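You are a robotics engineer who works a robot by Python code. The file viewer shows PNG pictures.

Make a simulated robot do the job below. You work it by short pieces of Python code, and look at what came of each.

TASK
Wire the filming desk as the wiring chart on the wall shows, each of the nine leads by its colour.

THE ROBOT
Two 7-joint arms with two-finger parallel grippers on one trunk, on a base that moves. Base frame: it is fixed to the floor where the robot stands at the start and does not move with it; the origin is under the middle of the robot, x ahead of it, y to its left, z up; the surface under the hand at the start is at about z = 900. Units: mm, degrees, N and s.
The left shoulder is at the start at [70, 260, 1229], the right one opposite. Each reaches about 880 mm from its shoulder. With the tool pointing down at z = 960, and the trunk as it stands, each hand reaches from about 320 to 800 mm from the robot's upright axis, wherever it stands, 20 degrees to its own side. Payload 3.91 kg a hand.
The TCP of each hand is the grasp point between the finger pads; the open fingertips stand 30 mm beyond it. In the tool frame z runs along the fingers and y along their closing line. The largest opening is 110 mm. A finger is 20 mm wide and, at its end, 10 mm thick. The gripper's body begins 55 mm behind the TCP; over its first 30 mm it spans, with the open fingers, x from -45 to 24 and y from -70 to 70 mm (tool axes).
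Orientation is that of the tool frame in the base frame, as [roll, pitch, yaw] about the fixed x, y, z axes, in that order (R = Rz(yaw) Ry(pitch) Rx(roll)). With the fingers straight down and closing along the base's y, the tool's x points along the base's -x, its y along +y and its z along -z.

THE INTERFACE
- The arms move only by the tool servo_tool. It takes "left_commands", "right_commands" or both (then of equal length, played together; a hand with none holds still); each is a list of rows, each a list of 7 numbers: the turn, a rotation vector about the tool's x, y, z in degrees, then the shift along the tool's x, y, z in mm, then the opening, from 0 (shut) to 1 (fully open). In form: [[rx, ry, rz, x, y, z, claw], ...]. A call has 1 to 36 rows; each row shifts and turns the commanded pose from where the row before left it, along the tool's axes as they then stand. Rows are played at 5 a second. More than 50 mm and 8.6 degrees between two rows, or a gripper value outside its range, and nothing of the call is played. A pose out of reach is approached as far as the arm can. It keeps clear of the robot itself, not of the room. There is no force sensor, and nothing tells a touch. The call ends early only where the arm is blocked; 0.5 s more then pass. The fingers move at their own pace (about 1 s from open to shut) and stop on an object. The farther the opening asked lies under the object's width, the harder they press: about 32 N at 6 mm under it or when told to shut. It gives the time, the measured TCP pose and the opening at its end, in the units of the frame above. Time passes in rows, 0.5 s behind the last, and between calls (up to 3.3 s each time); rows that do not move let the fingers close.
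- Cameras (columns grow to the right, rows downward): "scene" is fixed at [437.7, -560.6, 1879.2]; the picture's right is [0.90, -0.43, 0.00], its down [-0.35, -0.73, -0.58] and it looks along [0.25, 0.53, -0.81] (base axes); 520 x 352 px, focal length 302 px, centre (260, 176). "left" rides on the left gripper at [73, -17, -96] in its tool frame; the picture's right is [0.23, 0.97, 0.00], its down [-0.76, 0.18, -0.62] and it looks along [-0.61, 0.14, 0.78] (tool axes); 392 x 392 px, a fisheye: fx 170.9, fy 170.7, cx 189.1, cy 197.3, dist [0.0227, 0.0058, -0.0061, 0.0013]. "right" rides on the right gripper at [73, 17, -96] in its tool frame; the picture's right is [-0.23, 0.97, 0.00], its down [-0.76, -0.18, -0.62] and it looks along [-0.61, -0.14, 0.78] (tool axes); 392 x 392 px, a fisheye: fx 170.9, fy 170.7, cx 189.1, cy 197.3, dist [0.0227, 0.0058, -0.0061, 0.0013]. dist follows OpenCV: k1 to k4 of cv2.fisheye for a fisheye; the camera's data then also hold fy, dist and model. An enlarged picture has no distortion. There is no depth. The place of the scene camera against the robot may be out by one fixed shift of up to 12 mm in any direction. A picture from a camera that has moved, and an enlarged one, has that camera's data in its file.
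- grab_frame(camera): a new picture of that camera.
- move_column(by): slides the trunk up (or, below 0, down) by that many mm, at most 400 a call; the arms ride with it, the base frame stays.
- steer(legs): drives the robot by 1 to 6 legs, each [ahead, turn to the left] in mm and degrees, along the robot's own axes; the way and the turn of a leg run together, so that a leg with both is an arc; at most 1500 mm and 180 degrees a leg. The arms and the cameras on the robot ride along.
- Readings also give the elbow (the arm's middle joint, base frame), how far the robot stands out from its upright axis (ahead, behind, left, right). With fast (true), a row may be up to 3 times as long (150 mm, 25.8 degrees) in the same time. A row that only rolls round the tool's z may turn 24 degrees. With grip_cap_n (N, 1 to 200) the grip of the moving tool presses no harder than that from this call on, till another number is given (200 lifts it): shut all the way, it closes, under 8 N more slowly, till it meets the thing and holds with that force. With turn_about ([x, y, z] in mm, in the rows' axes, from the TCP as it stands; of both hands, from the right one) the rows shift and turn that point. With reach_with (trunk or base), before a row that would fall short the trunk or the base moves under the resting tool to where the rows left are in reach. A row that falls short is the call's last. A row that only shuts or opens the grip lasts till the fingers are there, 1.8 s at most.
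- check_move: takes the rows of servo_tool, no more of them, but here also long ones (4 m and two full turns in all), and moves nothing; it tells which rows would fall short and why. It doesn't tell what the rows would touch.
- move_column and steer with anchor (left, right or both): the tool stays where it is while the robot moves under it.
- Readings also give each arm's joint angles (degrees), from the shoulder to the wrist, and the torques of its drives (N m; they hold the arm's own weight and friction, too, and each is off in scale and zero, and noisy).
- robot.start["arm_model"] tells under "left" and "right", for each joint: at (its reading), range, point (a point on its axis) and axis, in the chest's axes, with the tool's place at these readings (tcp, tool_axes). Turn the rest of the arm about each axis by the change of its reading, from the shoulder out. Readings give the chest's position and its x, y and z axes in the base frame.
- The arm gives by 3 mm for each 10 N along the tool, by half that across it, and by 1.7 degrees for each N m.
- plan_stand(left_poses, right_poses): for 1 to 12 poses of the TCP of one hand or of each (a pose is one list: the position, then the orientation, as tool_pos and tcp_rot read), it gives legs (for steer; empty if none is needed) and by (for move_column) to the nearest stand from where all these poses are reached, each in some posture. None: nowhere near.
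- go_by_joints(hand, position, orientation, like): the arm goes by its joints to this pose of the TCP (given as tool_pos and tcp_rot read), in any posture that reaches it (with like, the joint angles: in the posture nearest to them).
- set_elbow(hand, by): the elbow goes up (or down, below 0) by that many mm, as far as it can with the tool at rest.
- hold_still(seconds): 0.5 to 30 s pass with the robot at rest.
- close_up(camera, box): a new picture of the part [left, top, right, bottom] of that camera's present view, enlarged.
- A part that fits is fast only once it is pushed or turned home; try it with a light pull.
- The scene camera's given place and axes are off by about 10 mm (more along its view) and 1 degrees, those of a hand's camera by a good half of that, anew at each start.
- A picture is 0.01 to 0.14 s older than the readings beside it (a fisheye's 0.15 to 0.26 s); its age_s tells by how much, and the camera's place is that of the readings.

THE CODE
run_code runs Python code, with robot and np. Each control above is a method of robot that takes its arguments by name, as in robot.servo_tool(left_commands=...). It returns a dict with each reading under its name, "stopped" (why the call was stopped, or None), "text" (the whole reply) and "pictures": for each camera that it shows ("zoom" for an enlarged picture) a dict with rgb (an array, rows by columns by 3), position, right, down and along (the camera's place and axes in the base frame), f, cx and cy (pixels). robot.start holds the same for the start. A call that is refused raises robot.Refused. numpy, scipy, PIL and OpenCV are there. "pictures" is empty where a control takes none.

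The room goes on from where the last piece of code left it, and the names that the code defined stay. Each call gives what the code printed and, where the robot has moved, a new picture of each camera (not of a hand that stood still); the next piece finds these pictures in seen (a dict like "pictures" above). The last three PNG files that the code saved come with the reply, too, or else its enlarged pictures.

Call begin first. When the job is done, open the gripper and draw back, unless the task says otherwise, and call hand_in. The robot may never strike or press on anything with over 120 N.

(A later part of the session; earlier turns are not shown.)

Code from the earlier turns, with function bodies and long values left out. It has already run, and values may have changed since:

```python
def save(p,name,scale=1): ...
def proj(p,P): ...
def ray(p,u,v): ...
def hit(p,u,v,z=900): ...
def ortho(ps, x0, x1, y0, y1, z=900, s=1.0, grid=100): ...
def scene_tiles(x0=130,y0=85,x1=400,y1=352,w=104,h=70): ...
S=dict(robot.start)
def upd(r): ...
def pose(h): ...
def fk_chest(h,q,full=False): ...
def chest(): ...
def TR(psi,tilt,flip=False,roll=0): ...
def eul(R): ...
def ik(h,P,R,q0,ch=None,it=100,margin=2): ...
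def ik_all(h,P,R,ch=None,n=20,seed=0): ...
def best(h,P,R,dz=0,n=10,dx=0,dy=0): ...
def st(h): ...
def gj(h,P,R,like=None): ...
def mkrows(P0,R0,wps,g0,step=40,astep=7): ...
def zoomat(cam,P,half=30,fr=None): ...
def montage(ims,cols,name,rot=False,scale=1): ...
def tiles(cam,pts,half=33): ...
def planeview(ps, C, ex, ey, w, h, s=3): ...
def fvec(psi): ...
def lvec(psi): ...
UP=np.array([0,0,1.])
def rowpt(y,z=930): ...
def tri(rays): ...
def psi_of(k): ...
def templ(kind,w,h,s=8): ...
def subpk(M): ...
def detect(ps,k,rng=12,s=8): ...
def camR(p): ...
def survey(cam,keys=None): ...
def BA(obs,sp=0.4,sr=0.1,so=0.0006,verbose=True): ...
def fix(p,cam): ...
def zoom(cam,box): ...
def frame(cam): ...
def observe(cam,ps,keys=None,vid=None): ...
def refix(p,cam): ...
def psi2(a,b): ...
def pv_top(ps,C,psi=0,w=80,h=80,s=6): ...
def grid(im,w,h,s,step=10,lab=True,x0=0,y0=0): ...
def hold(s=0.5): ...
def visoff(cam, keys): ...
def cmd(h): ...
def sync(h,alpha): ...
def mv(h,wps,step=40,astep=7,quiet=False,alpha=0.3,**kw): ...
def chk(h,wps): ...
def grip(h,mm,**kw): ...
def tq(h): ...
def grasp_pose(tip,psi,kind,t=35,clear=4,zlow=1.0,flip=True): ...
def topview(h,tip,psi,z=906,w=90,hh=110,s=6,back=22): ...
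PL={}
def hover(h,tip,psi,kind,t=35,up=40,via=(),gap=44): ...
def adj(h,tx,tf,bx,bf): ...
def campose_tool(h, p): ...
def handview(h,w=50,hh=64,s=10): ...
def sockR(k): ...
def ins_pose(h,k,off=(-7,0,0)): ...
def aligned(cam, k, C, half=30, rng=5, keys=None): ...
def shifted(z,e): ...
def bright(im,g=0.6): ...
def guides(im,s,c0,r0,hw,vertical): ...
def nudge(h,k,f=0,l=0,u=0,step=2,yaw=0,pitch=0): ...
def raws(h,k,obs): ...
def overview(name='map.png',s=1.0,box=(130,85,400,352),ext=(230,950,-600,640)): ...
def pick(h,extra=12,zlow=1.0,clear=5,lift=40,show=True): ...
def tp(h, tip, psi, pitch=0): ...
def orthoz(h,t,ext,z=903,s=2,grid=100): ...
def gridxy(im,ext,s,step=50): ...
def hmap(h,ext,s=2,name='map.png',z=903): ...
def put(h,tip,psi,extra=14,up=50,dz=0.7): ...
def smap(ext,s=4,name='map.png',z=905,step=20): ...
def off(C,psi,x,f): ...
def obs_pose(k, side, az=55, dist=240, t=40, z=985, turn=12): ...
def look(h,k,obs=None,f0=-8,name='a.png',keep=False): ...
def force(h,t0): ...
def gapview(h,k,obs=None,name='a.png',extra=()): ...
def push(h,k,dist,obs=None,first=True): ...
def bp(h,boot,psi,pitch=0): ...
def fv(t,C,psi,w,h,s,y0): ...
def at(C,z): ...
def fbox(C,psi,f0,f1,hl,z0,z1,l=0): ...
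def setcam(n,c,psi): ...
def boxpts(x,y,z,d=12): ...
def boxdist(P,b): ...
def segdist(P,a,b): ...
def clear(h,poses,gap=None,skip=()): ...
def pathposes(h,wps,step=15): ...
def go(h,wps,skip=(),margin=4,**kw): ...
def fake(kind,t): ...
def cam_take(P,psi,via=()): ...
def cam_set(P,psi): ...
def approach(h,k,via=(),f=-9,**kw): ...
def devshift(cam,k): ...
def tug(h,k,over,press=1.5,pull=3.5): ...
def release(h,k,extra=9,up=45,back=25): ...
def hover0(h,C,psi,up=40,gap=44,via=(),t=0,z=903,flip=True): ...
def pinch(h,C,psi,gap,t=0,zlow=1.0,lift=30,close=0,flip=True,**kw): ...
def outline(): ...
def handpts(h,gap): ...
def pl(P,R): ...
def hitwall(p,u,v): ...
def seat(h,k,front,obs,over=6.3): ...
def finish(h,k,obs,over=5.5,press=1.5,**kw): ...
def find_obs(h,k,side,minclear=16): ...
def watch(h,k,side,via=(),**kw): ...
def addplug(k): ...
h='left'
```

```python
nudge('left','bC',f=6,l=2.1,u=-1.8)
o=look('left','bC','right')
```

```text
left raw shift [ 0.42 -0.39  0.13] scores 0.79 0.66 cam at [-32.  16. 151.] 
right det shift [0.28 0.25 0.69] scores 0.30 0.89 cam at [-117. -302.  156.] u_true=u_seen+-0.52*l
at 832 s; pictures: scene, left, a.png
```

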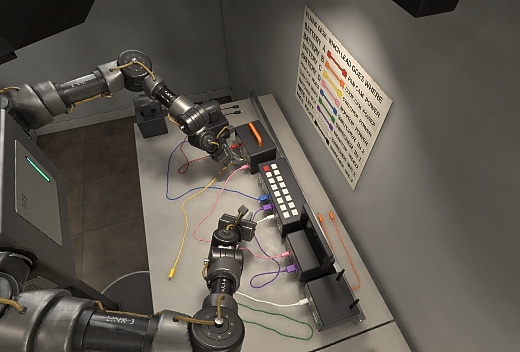

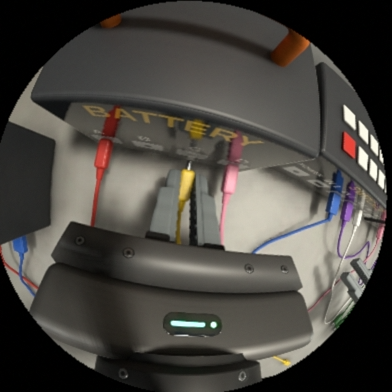

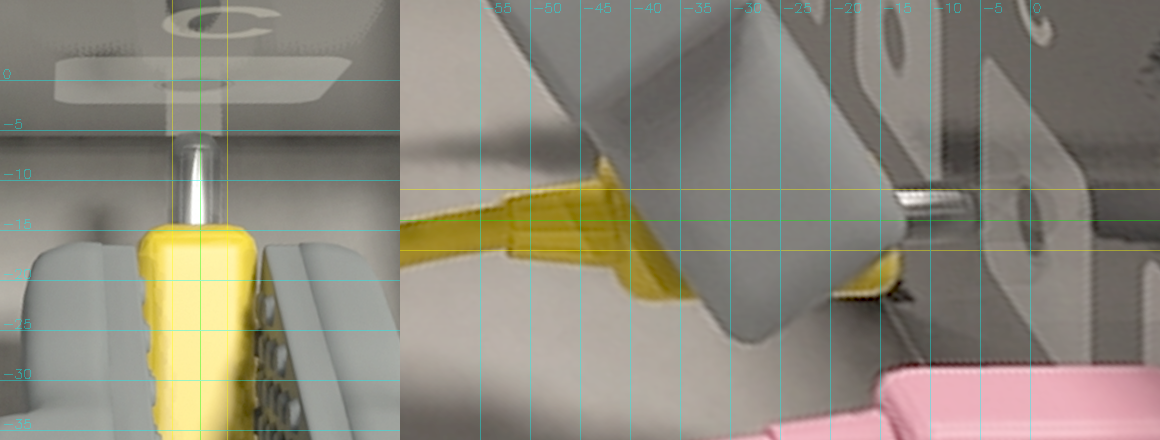

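```python
nudge('left','bC',l=0.3,u=-0.2)
seat('left','bC',14.0,'right')
```

```text
lag [-2.69 -1.92  0.53] force [9.87 1.04 2.25]
left at [682.  163.5 963.3] err [-5.45 -1.72  0.63] rot err [ 0.03  0.87 -0.2 ] gap 10.8
lag [-5.29 -1.91  0.63] force [14.17  1.14  2.04]
at 837 s; pictures: scene, left, a.png
```

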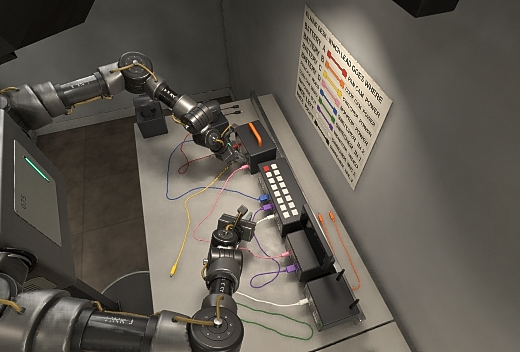

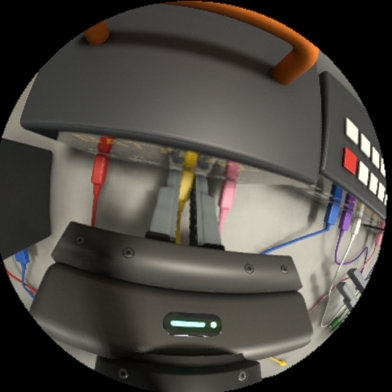

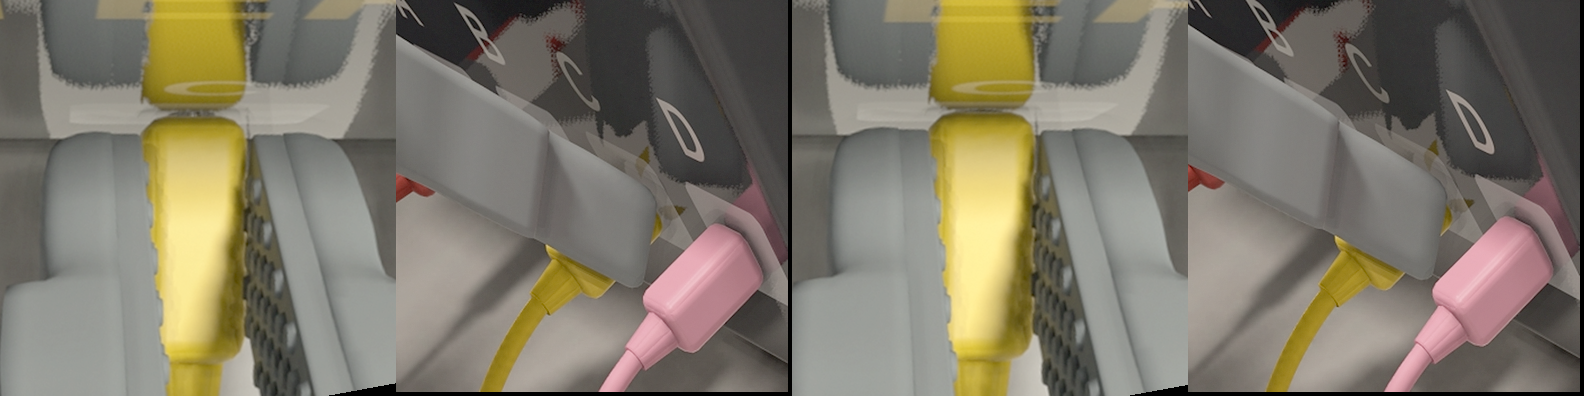

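```python
finish('left','bC','right',over=5.8,press=1.5,extra=9); addplug('bC')
```

```text
left at [682.2 163.5 963.4] err [-6.75 -1.67  0.73] rot err [ 0.04  1.17 -0.2 ] gap 10.8
press [17.89 -0.13  2.07] pull [-5.41  1.03  0.16]
near [(8.4, 'finger', 'bat', 0), (14.5, 'finger', 'plug_bD', 0)]
at 844 s; pictures: scene, left, a.png
```

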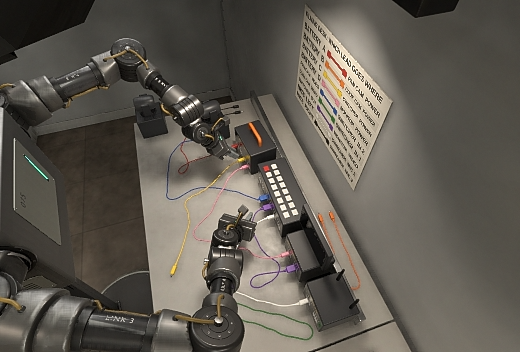

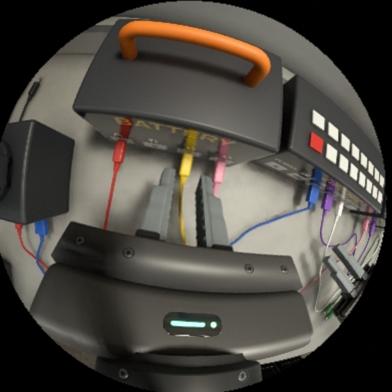

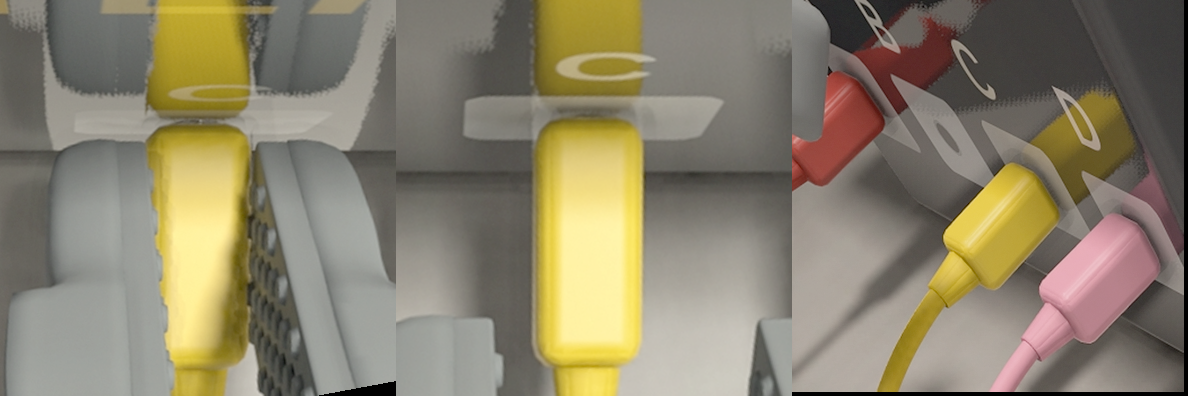

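```python
P,R=cmd('right'); go('right',[(P+UP*80,R),(np.array([470,-300,1180.]),TR(10,20,True)),(np.array([430,-480,1200.]),TR(-30,10,True))])
P,R=cmd('left'); go('left',[(P+UP*70-fvec(0)*40,R),(np.array([470,80,1170.]),TR(-50,25,True))])
smap((220,760,-420,300),2,'map.png',905,20)
```

```text
at 851 s; pictures: scene, right, left, map.png
```

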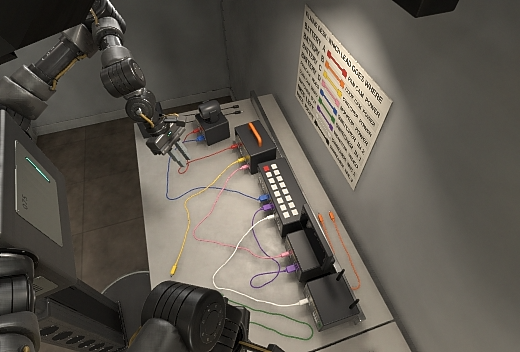

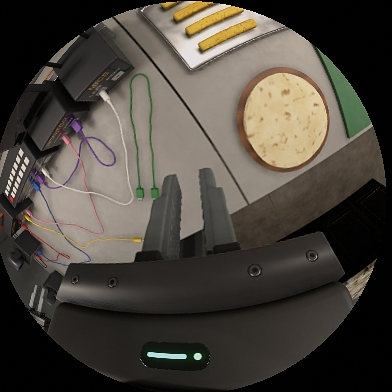

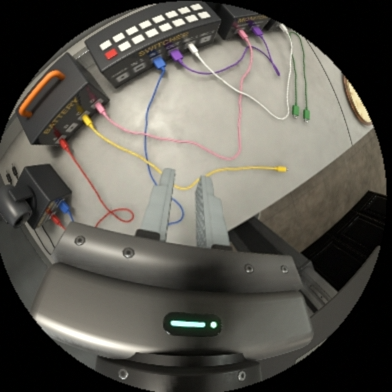

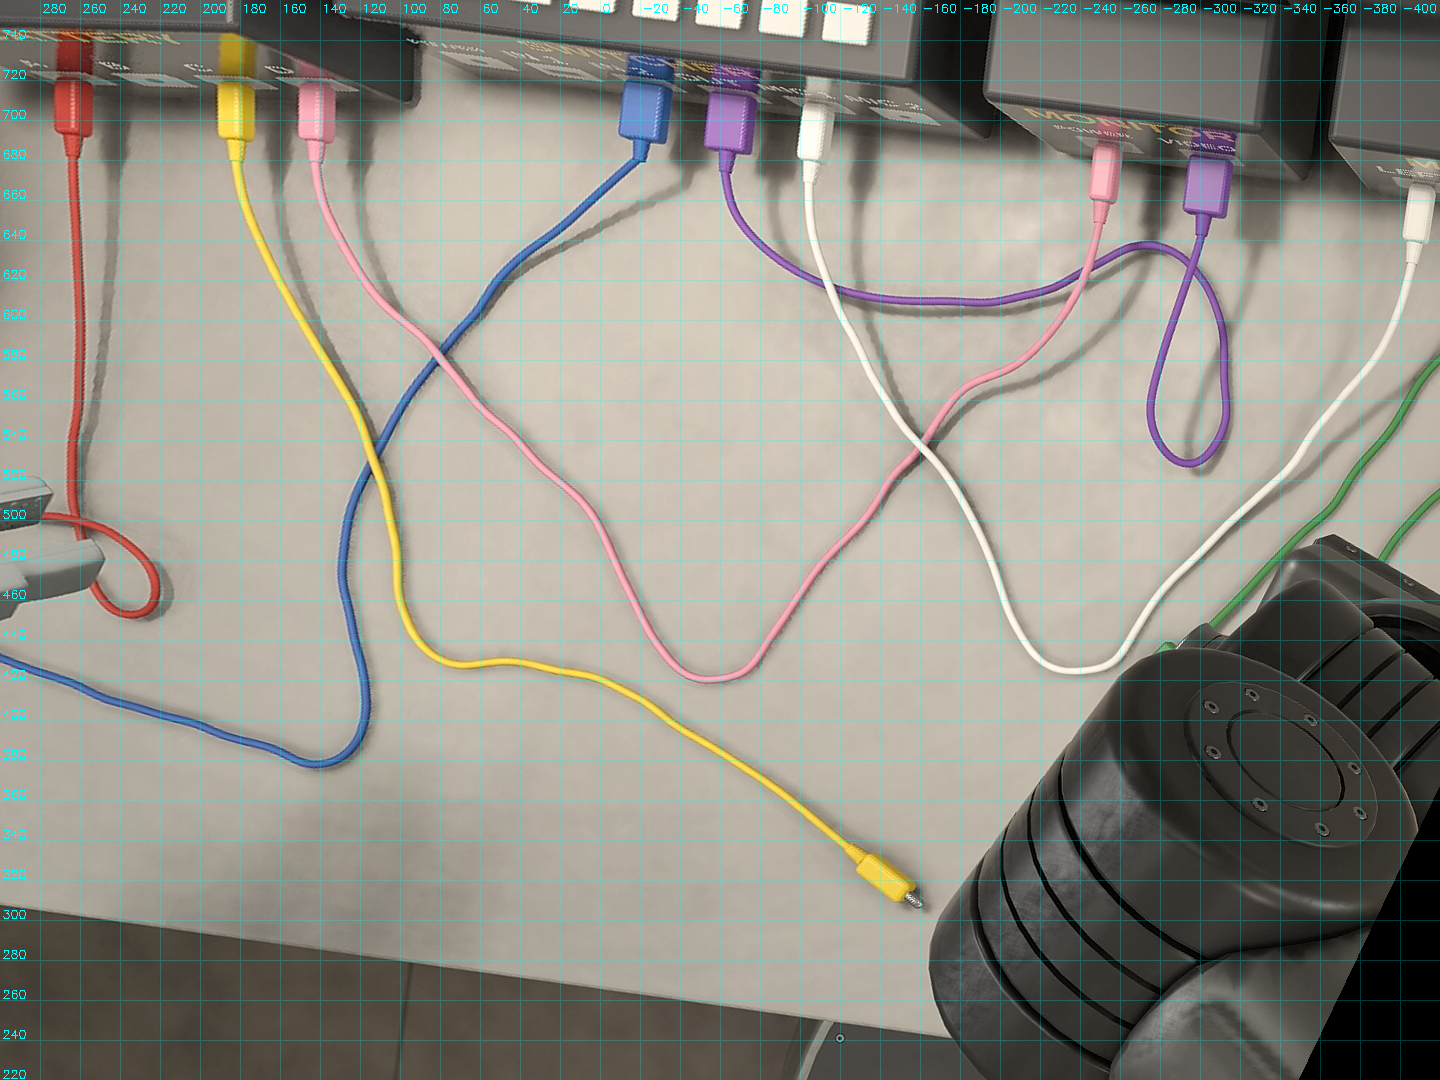

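```python
hover('left',[303,-161],-128,'dc',via=[(np.array([400,-40,1110.]),TR(-100,28,True))])
```

```text
at 854 s; pictures: scene, left, top.png
```

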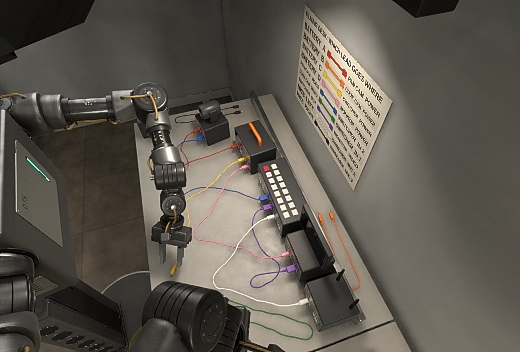

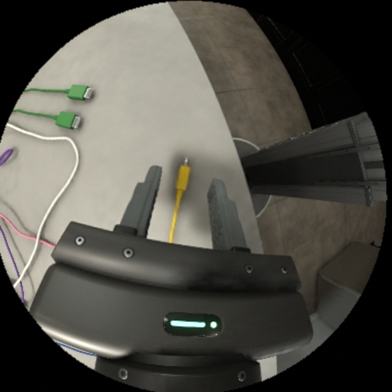

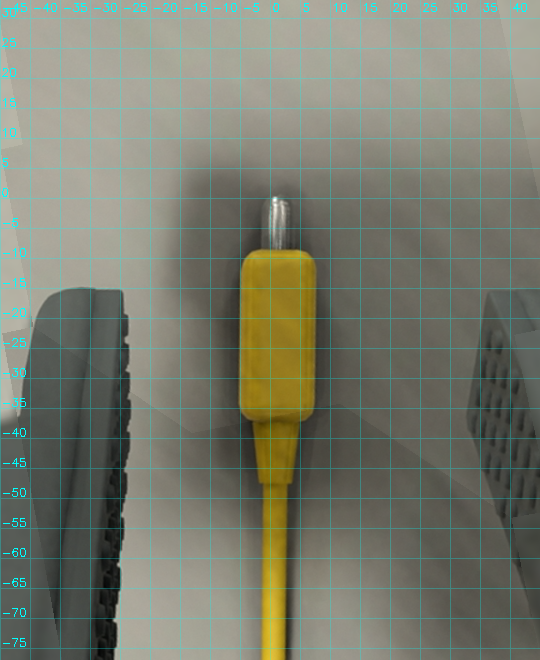

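```python
h='left'
adj(h,1.2,0,0.8,-47)
pick(h,extra=12,clear=5.5,show=False,lift=60)
go(h,[bp(h,[365,-110,1010],-105),bp(h,[460,-50,1030],-55)],step=25)
approach(h,'sP',via=[bp(h,[580,45,1000],-12)])
watch('right','sP',-1,via=[(np.array([470,-330,1200.]),TR(15,20,True))])
o=look('left','sP','right')
```

```text
picked; err at grasp [-0.29 -0.17  1.19] gap 10.7
watch from [ 573.01 -207.22  980.  ] [180.0, -55.0, 39.80376090848489]
left det shift [-0.1   0.51 -0.07] scores 0.92 0.91 cam at [-37.  14. 155.] 
right det shift [-0.49 -0.58 -1.5 ] scores 0.83 0.95 cam at [-117. -301.  154.] u_true=u_seen+-0.51*l
at 872 s; pictures: scene, right, left, a.png
```

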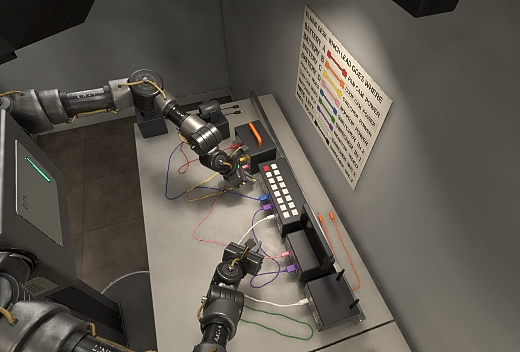

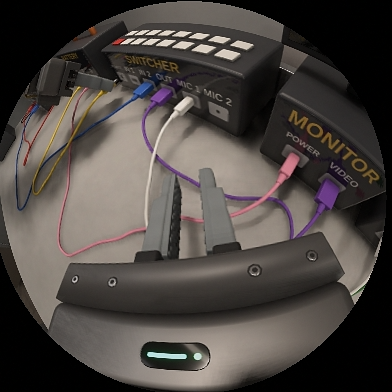

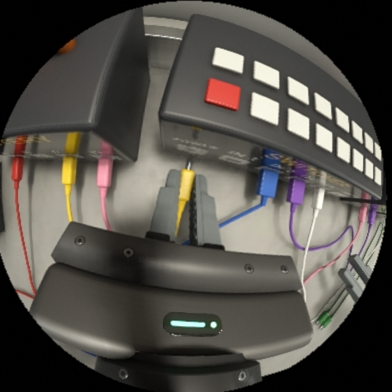

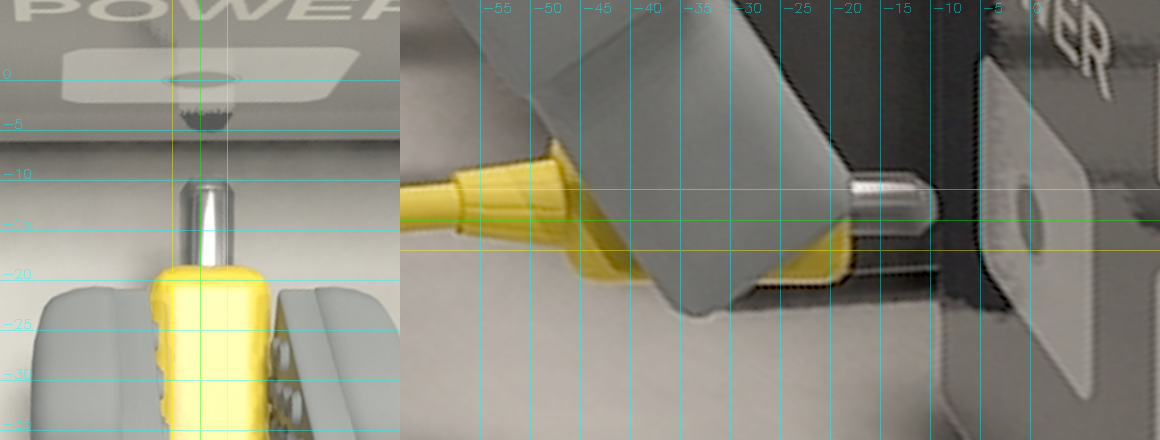

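```python
nudge('left','sP',f=5,l=0.7,u=-1.9)
o=look('left','sP','right')
```

```text
left raw shift [ 0.08 -0.53  0.07] scores 0.87 0.68 cam at [-34.  14. 151.] 
right det shift [-0.13 -0.87 -1.79] scores 0.80 0.86 cam at [-117. -301.  155.] u_true=u_seen+-0.51*l
at 873 s; pictures: scene, left, a.png
```

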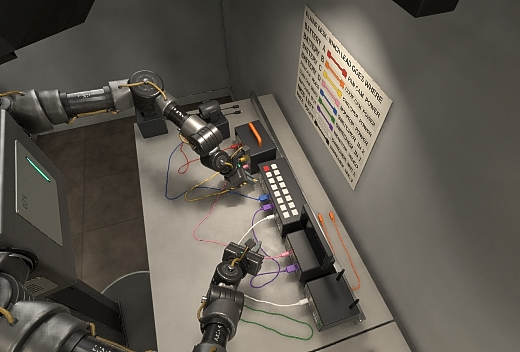

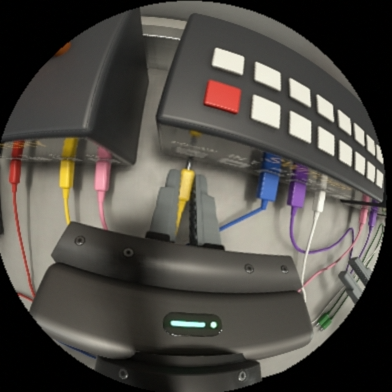

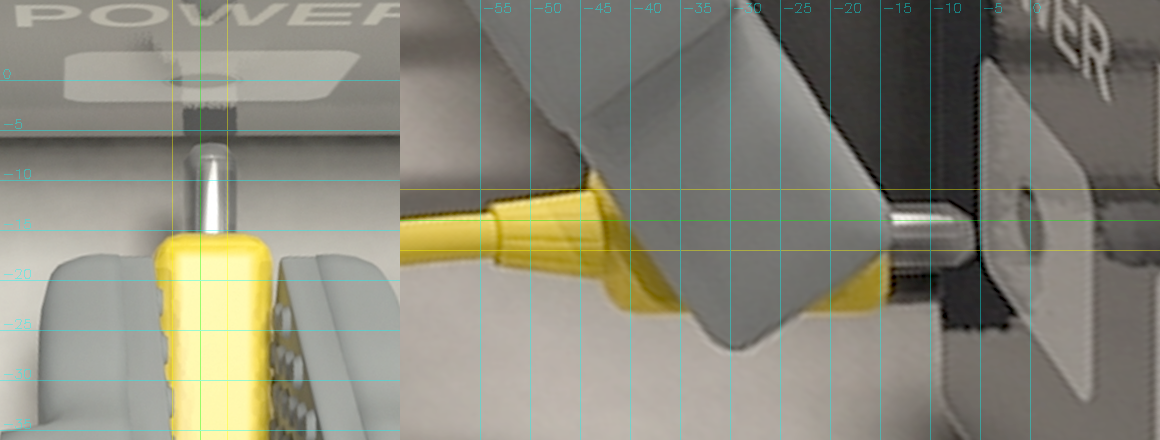

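```python
nudge('left','sP',l=0.9,u=0.7)
seat('left','sP',14.8,'right')
```

```text
left at [687.7  48.8 964.3] err [-6.47  0.47  0.41] rot err [-0.06  0.57 -0.17] gap 10.7
lag [-5.45 -1.22  1.21] force [11.47  1.63 -0.48]
left at [691.8  47.4 963.7] err [-5.34 -0.5  -0.19] rot err [-0.09  0.38 -0.17] gap 10.7
lag [-5.21 -1.26 -0.19] force [ 9.94  2.21 -0.5 ]
at 878 s; pictures: scene, left, a.png
```

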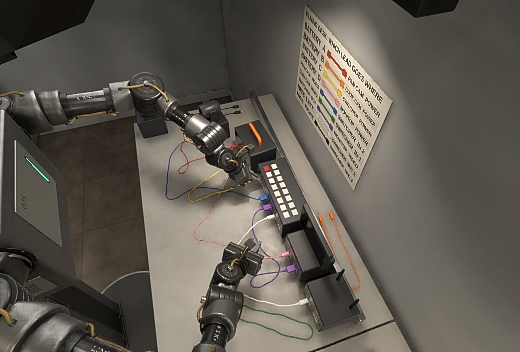

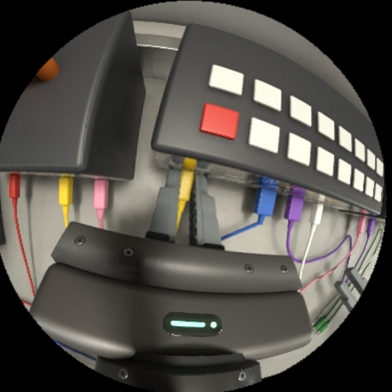

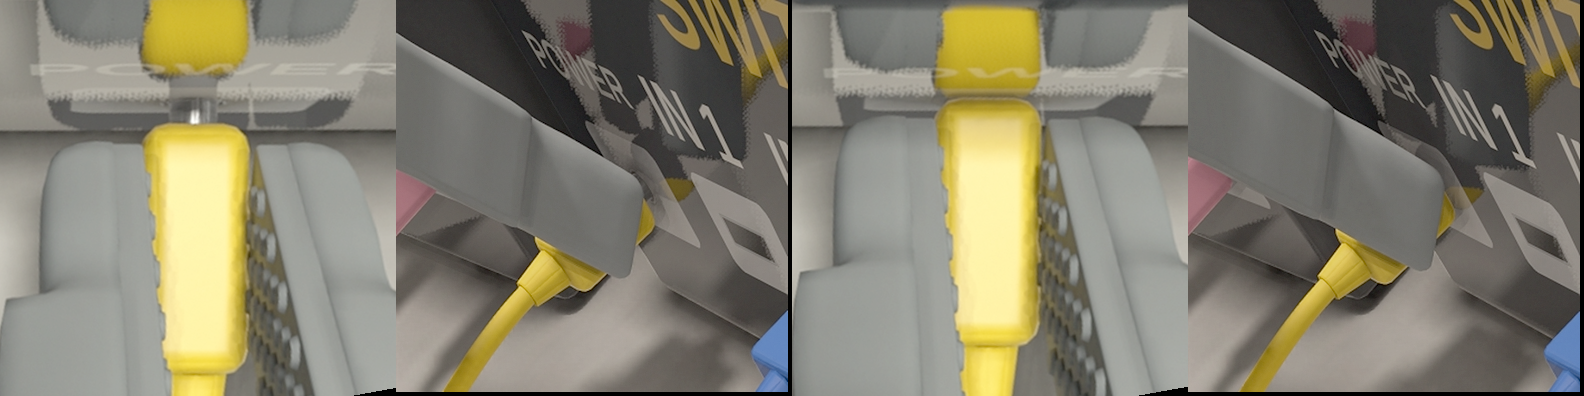

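```python
finish('left','sP','right',over=5.2,press=2,extra=9); addplug('sP')
```

```text
left at [692.3  47.4 963.7] err [-6.82 -0.22 -0.19] rot err [ 0.01  0.46 -0.11] gap 10.7
press [15.28  1.87 -0.92] pull [-7.18  3.68 -0.29]
near [(7.4, 'finger', 'sw', 0), (25.0, 'body', 'bat', 0)]
at 886 s; pictures: scene, left, a.png
```

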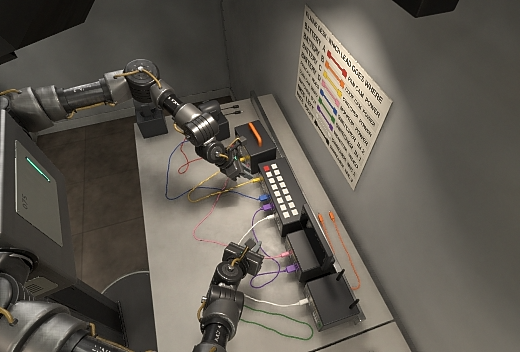

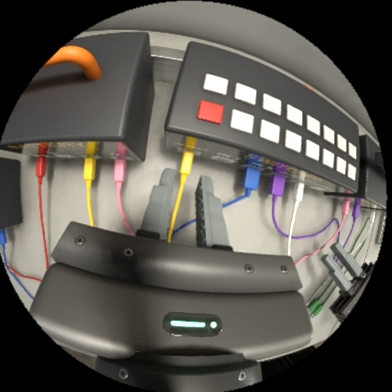

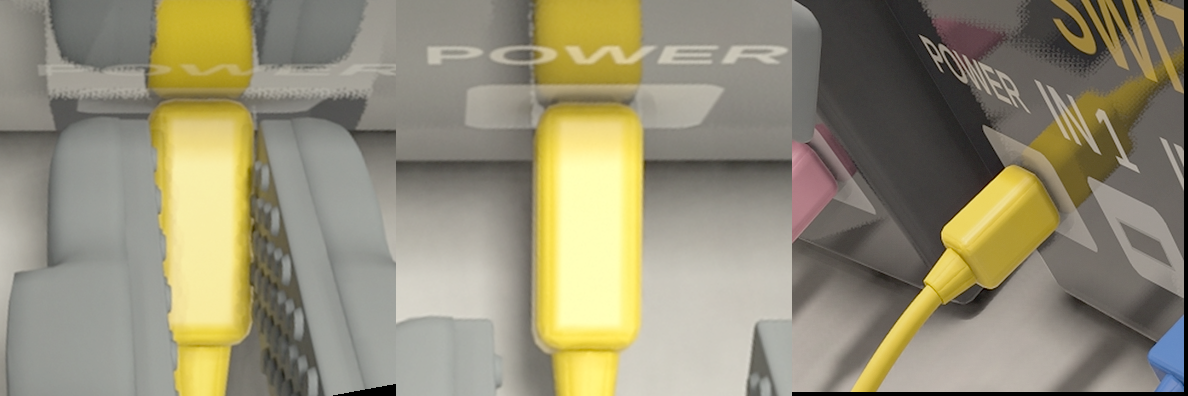

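```python
P,R=cmd('left'); go('left',[(P+UP*70-fvec(0)*40,R),(np.array([500,250,1180.]),TR(-40,20,True))])
P,R=cmd('right'); go('right',[(P+UP*80,R),(np.array([480,-300,1120.]),TR(70,25,True)),(np.array([450,-320,1080.]),TR(120,25,True))]); hold()
st('right'); print(S['right_elbow'])
hmap('right',(260,680,-540,-140),2.5)
```

```text
left at [ 495.7  247.4 1179.6] err [-4.3 -2.6 -0.4] rot err [ 0.16 -0.39  0.14] gap 20.8
right [ 449.3 -319.8 1079.5] [-179.9  -24.9  120. ] gap 16.8 q [112.8, 51.9, -126.9, 108.2, -57.2, 30.2, -153.2]
[309.1, -541.3, 1408.0]
at 893 s; pictures: scene, right, left, map.png
```

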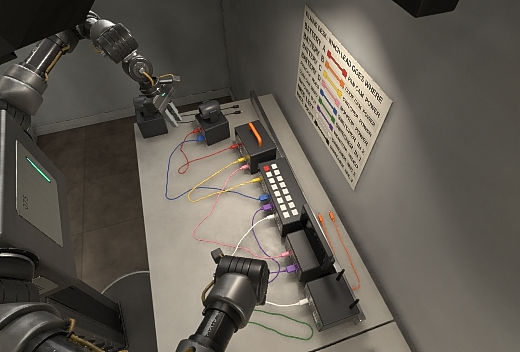

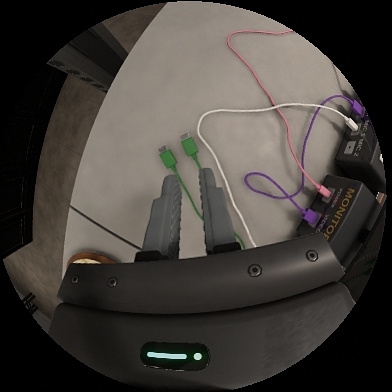

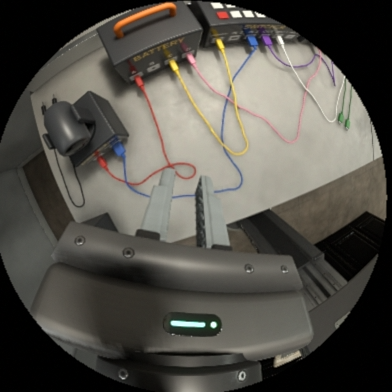

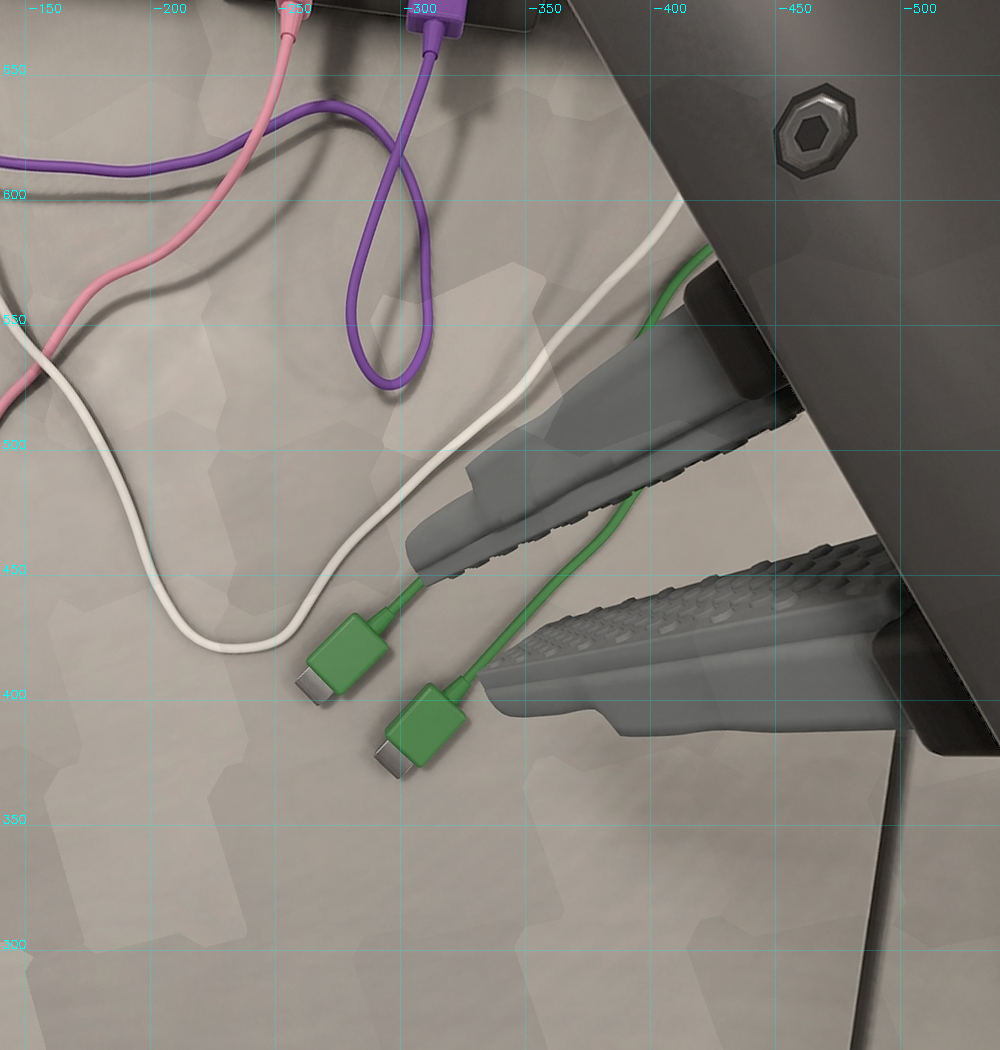

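```python
hover('right',[402,-262],137.5,'v',gap=56)
```

```text
at 895 s; pictures: scene, right, top.png
```

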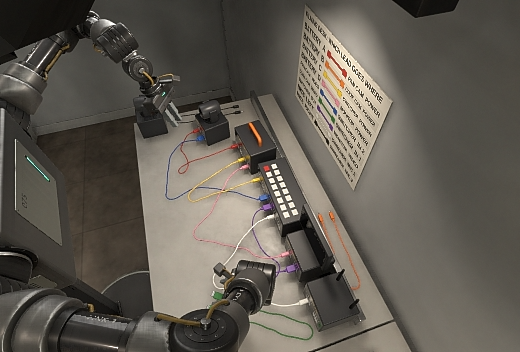

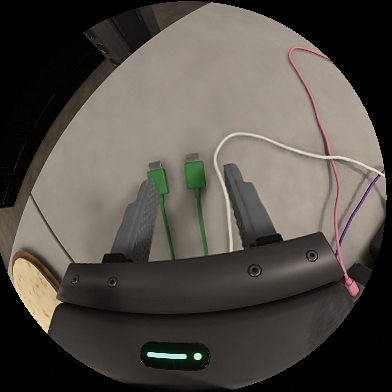

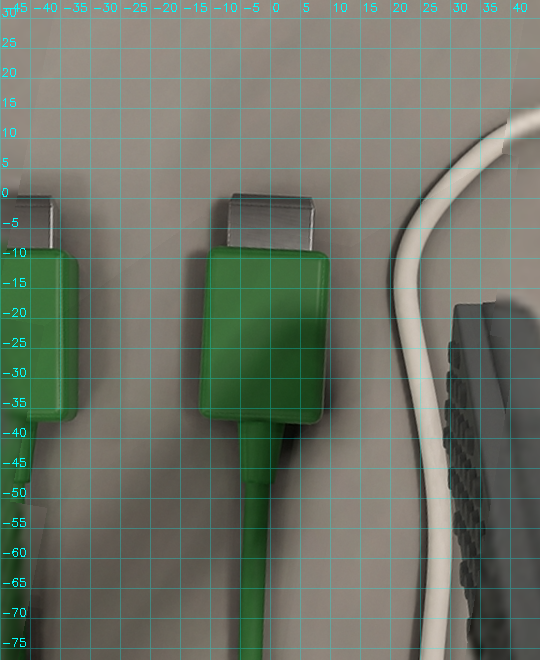

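```python
h='right'
adj(h,0.0,0.5,-2.2,-47)
pick(h,extra=7.5,clear=5.5,show=False,lift=50)
save(frame(h),'hand.png',2)
```

```text
picked; err at grasp [0.33 0.85 2.99] gap 18.7
at 901 s; pictures: scene, right, hand.png
```

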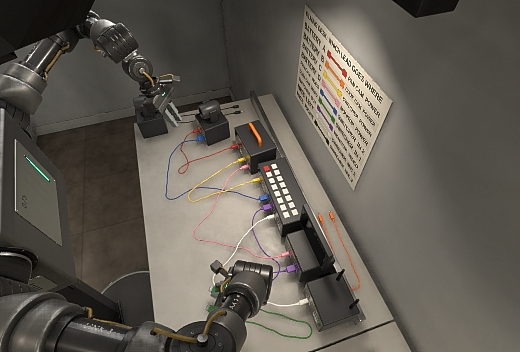

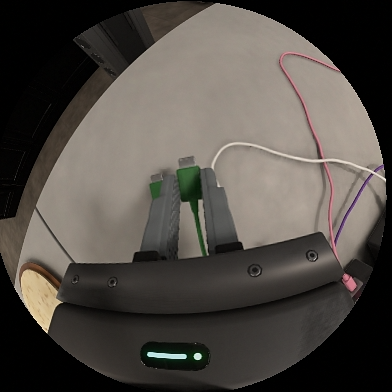

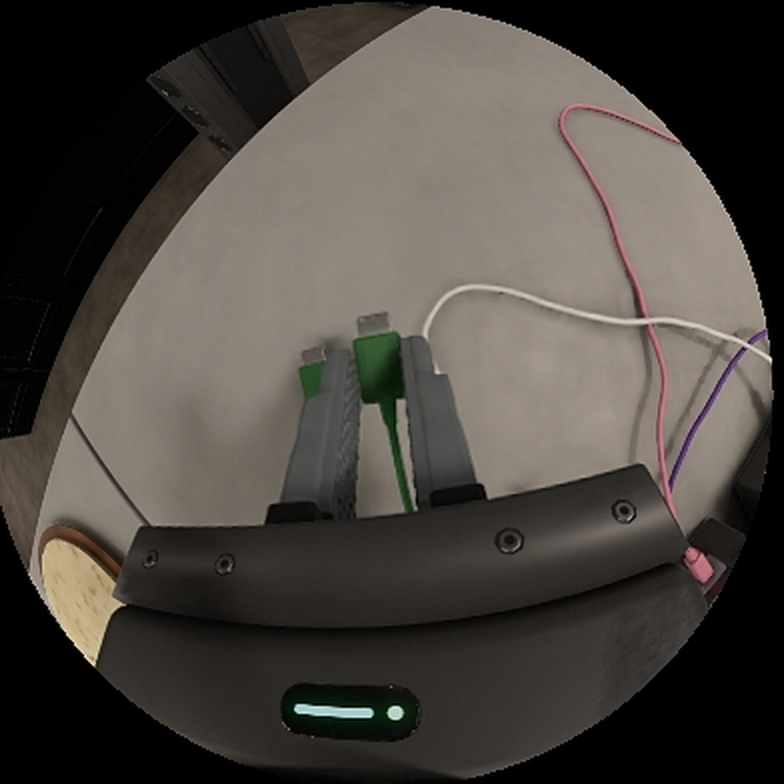

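```python
h='right'
go(h,[bp(h,[420,-290,1060],125),bp(h,[410,-230,1170],85),bp(h,[440,-100,1160],35)],step=25)
approach(h,'s1',via=[bp(h,[510,0,1060],0),bp(h,[580,15,990],-8)])
st(h); print(S['right_elbow'])
watch('left','s1',1)
o=look('right','s1','left')
```

```text
near [(11.7, 'finger', 'plug_s2', 24), (15.7, 'finger', 'plug_sP', 23)]
right [666.9   8.1 964.2] [179.8 -34.9  -8.2] gap 18.7 q [86.5, -10.8, -119.2, 59.2, -58.4, -23.4, -8.7]
[436.2, -162.9, 1292.0]
watch from [623.72 224.64 980.  ] [180.0, -55.00000000000001, -28.19623909151512]
right raw shift [-1.51 -0.31 -0.41] scores 0.33 0.62 cam at [-36. -16. 143.] 
left det shift [-0.56  0.3  -0.94] scores 0.92 0.96 cam at [-147.  234.  163.] u_true=u_seen+0.70*l
at 915 s; pictures: scene, right, left, a.png
```

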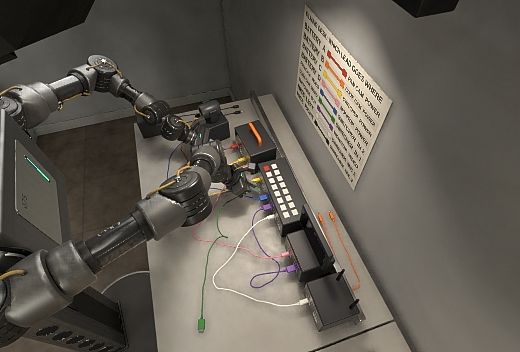

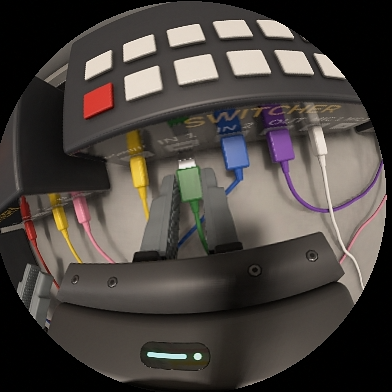

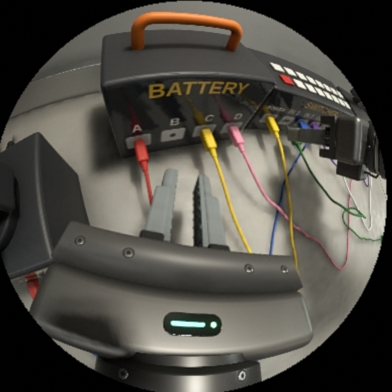

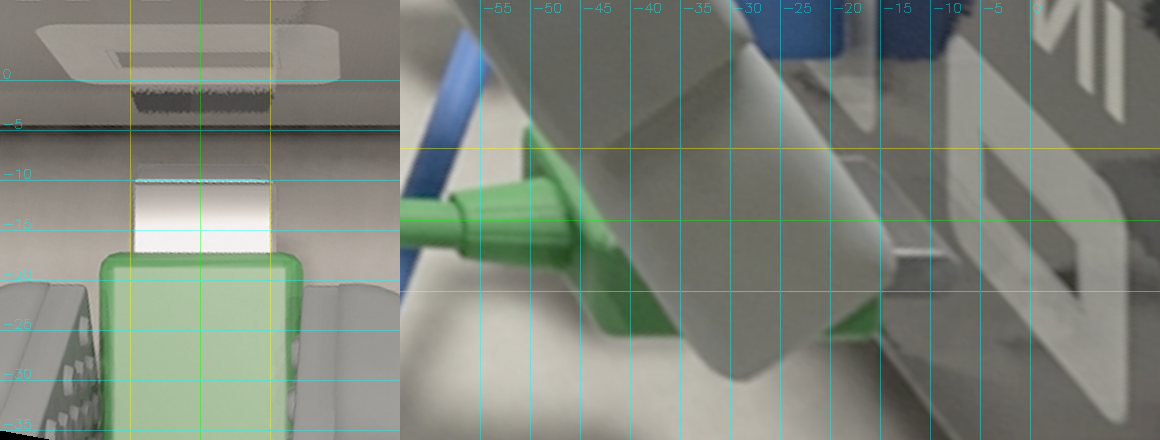

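```python
nudge('right','s1',f=5,l=0.9,u=1.3)
o=look('right','s1','left')
```

```text
right raw shift [-0.9   0.83 -0.12] scores 0.74 0.72 cam at [-33. -15. 143.] 
left det shift [-0.54  0.21 -0.79] scores 0.79 0.91 cam at [-147.  233.  163.] u_true=u_seen+0.70*l
at 916 s; pictures: scene, right, a.png
```

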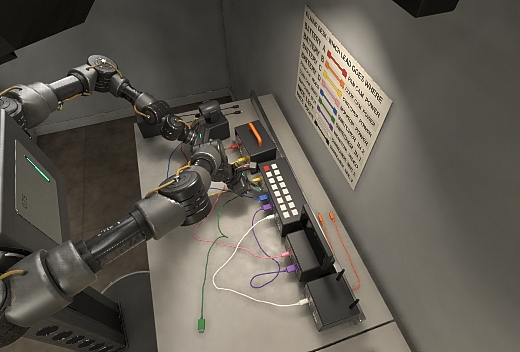

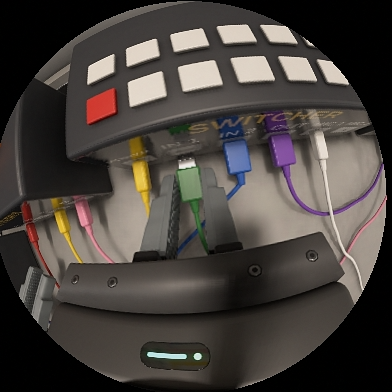

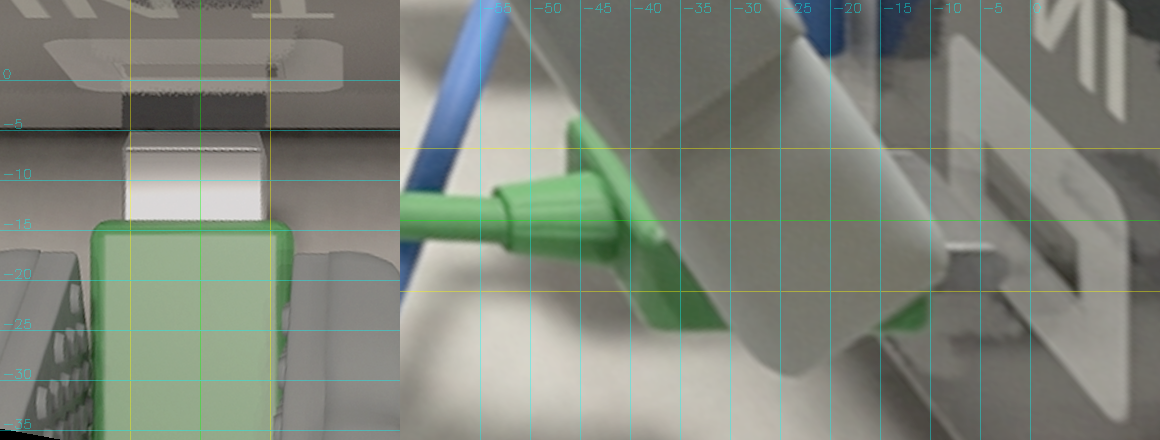

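```python
nudge('right','s1',l=-0.3)
seat('right','s1',14.7,'left')
```

```text
right at [681.4   6.2 965.9] err [-6.62  0.31 -0.66] rot err [-0.15  0.9  -0.2 ] gap 18.7
lag [-6.59 -0.63 -0.66] force [8.15 2.02 3.84]
right at [685.5   6.2 966.4] err [-5.49  0.74 -0.16] rot err [-0.    0.78 -0.18] gap 18.7
lag [-5.54 -0.05 -0.26] force [7.65 1.68 2.52]
at 921 s; pictures: scene, right, a.png
```

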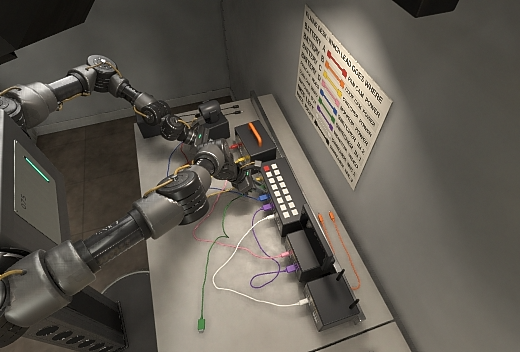

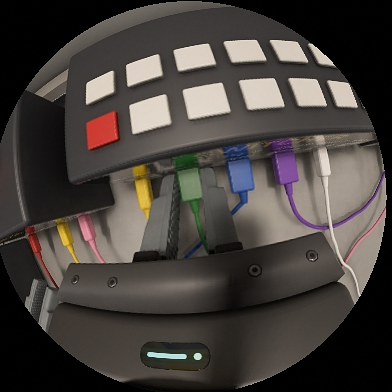

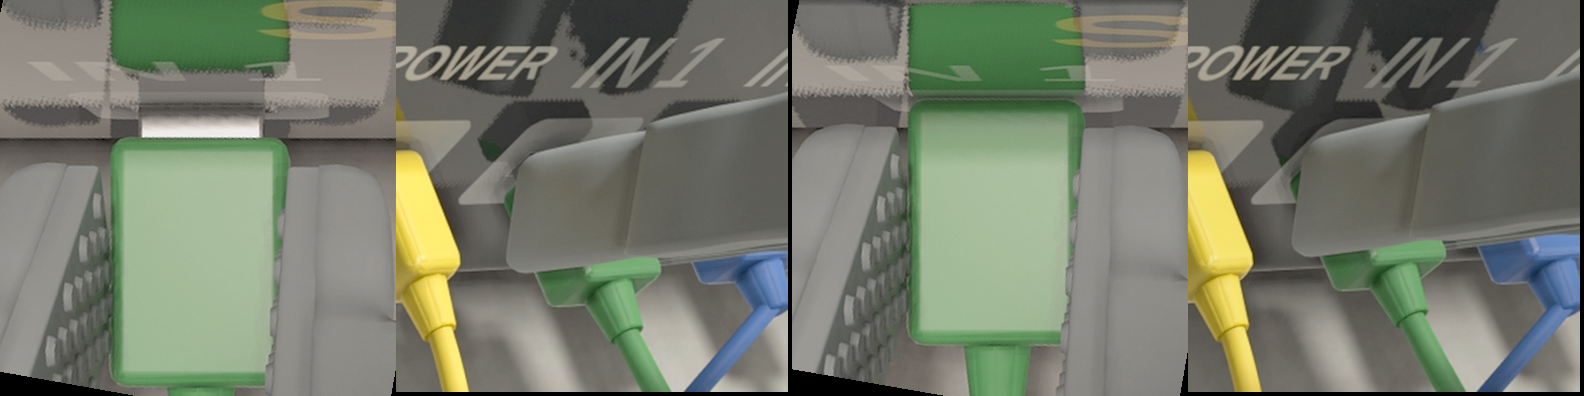

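```python
finish('right','s1','left',over=5.5,press=2,extra=8); addplug('s1')
```

```text
right at [685.6   6.2 966.4] err [-7.37  1.02 -0.16] rot err [-0.14  1.   -0.1 ] gap 18.7
press [10.51  1.78  4.5 ] pull [-4.87 -0.63 -0.35]
near [(7.8, 'finger', 'sw', 0), (8.8, 'finger', 'plug_s2', 0)]
at 929 s; pictures: scene, right, a.png
```

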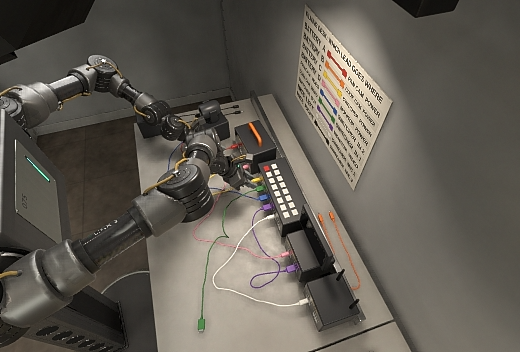

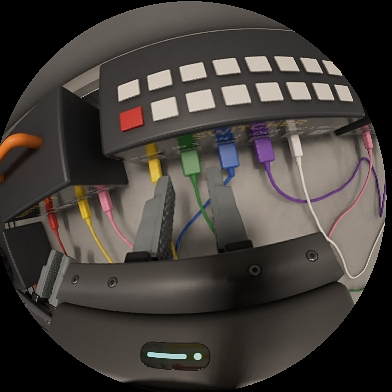

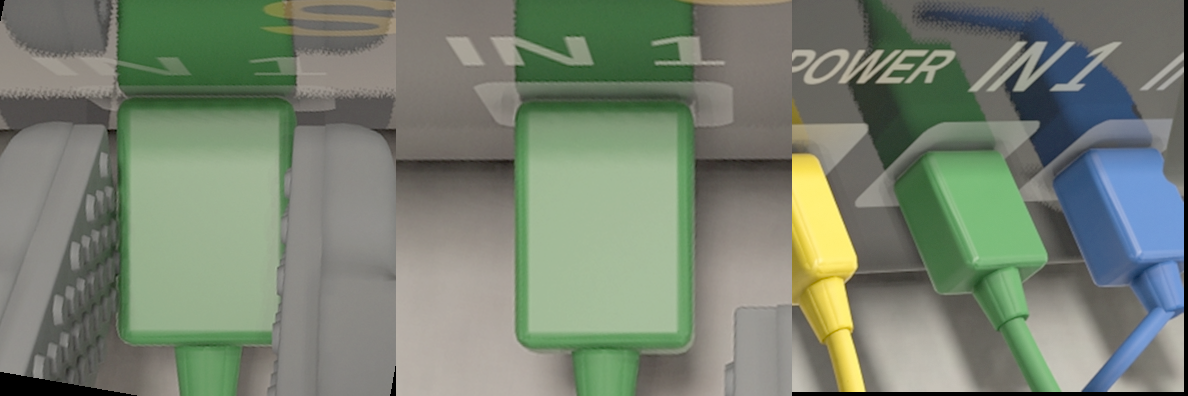

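```python
P,R=cmd('left'); go('left',[(P+UP*80-fvec(0)*20,R),(np.array([480,300,1170.]),TR(-20,25,True))])
P,R=cmd('right'); go('right',[(P+UP*70-fvec(0)*40,R),(np.array([520,-200,1170.]),TR(-8,25,True))]); hold(); st('right'); print(S['right_elbow'])
hmap('right',(240,760,-560,200),1.8)
```

```text
right [ 521.9 -200.8 1172. ] [-179.7  -25.3   -7.9] gap 27.6 q [120.8, 25.9, -115.8, 124.0, -70.8, -8.1, 12.9]
[381.9, -400.7, 1501.5]
at 936 s; pictures: scene, right, left, map.png
```

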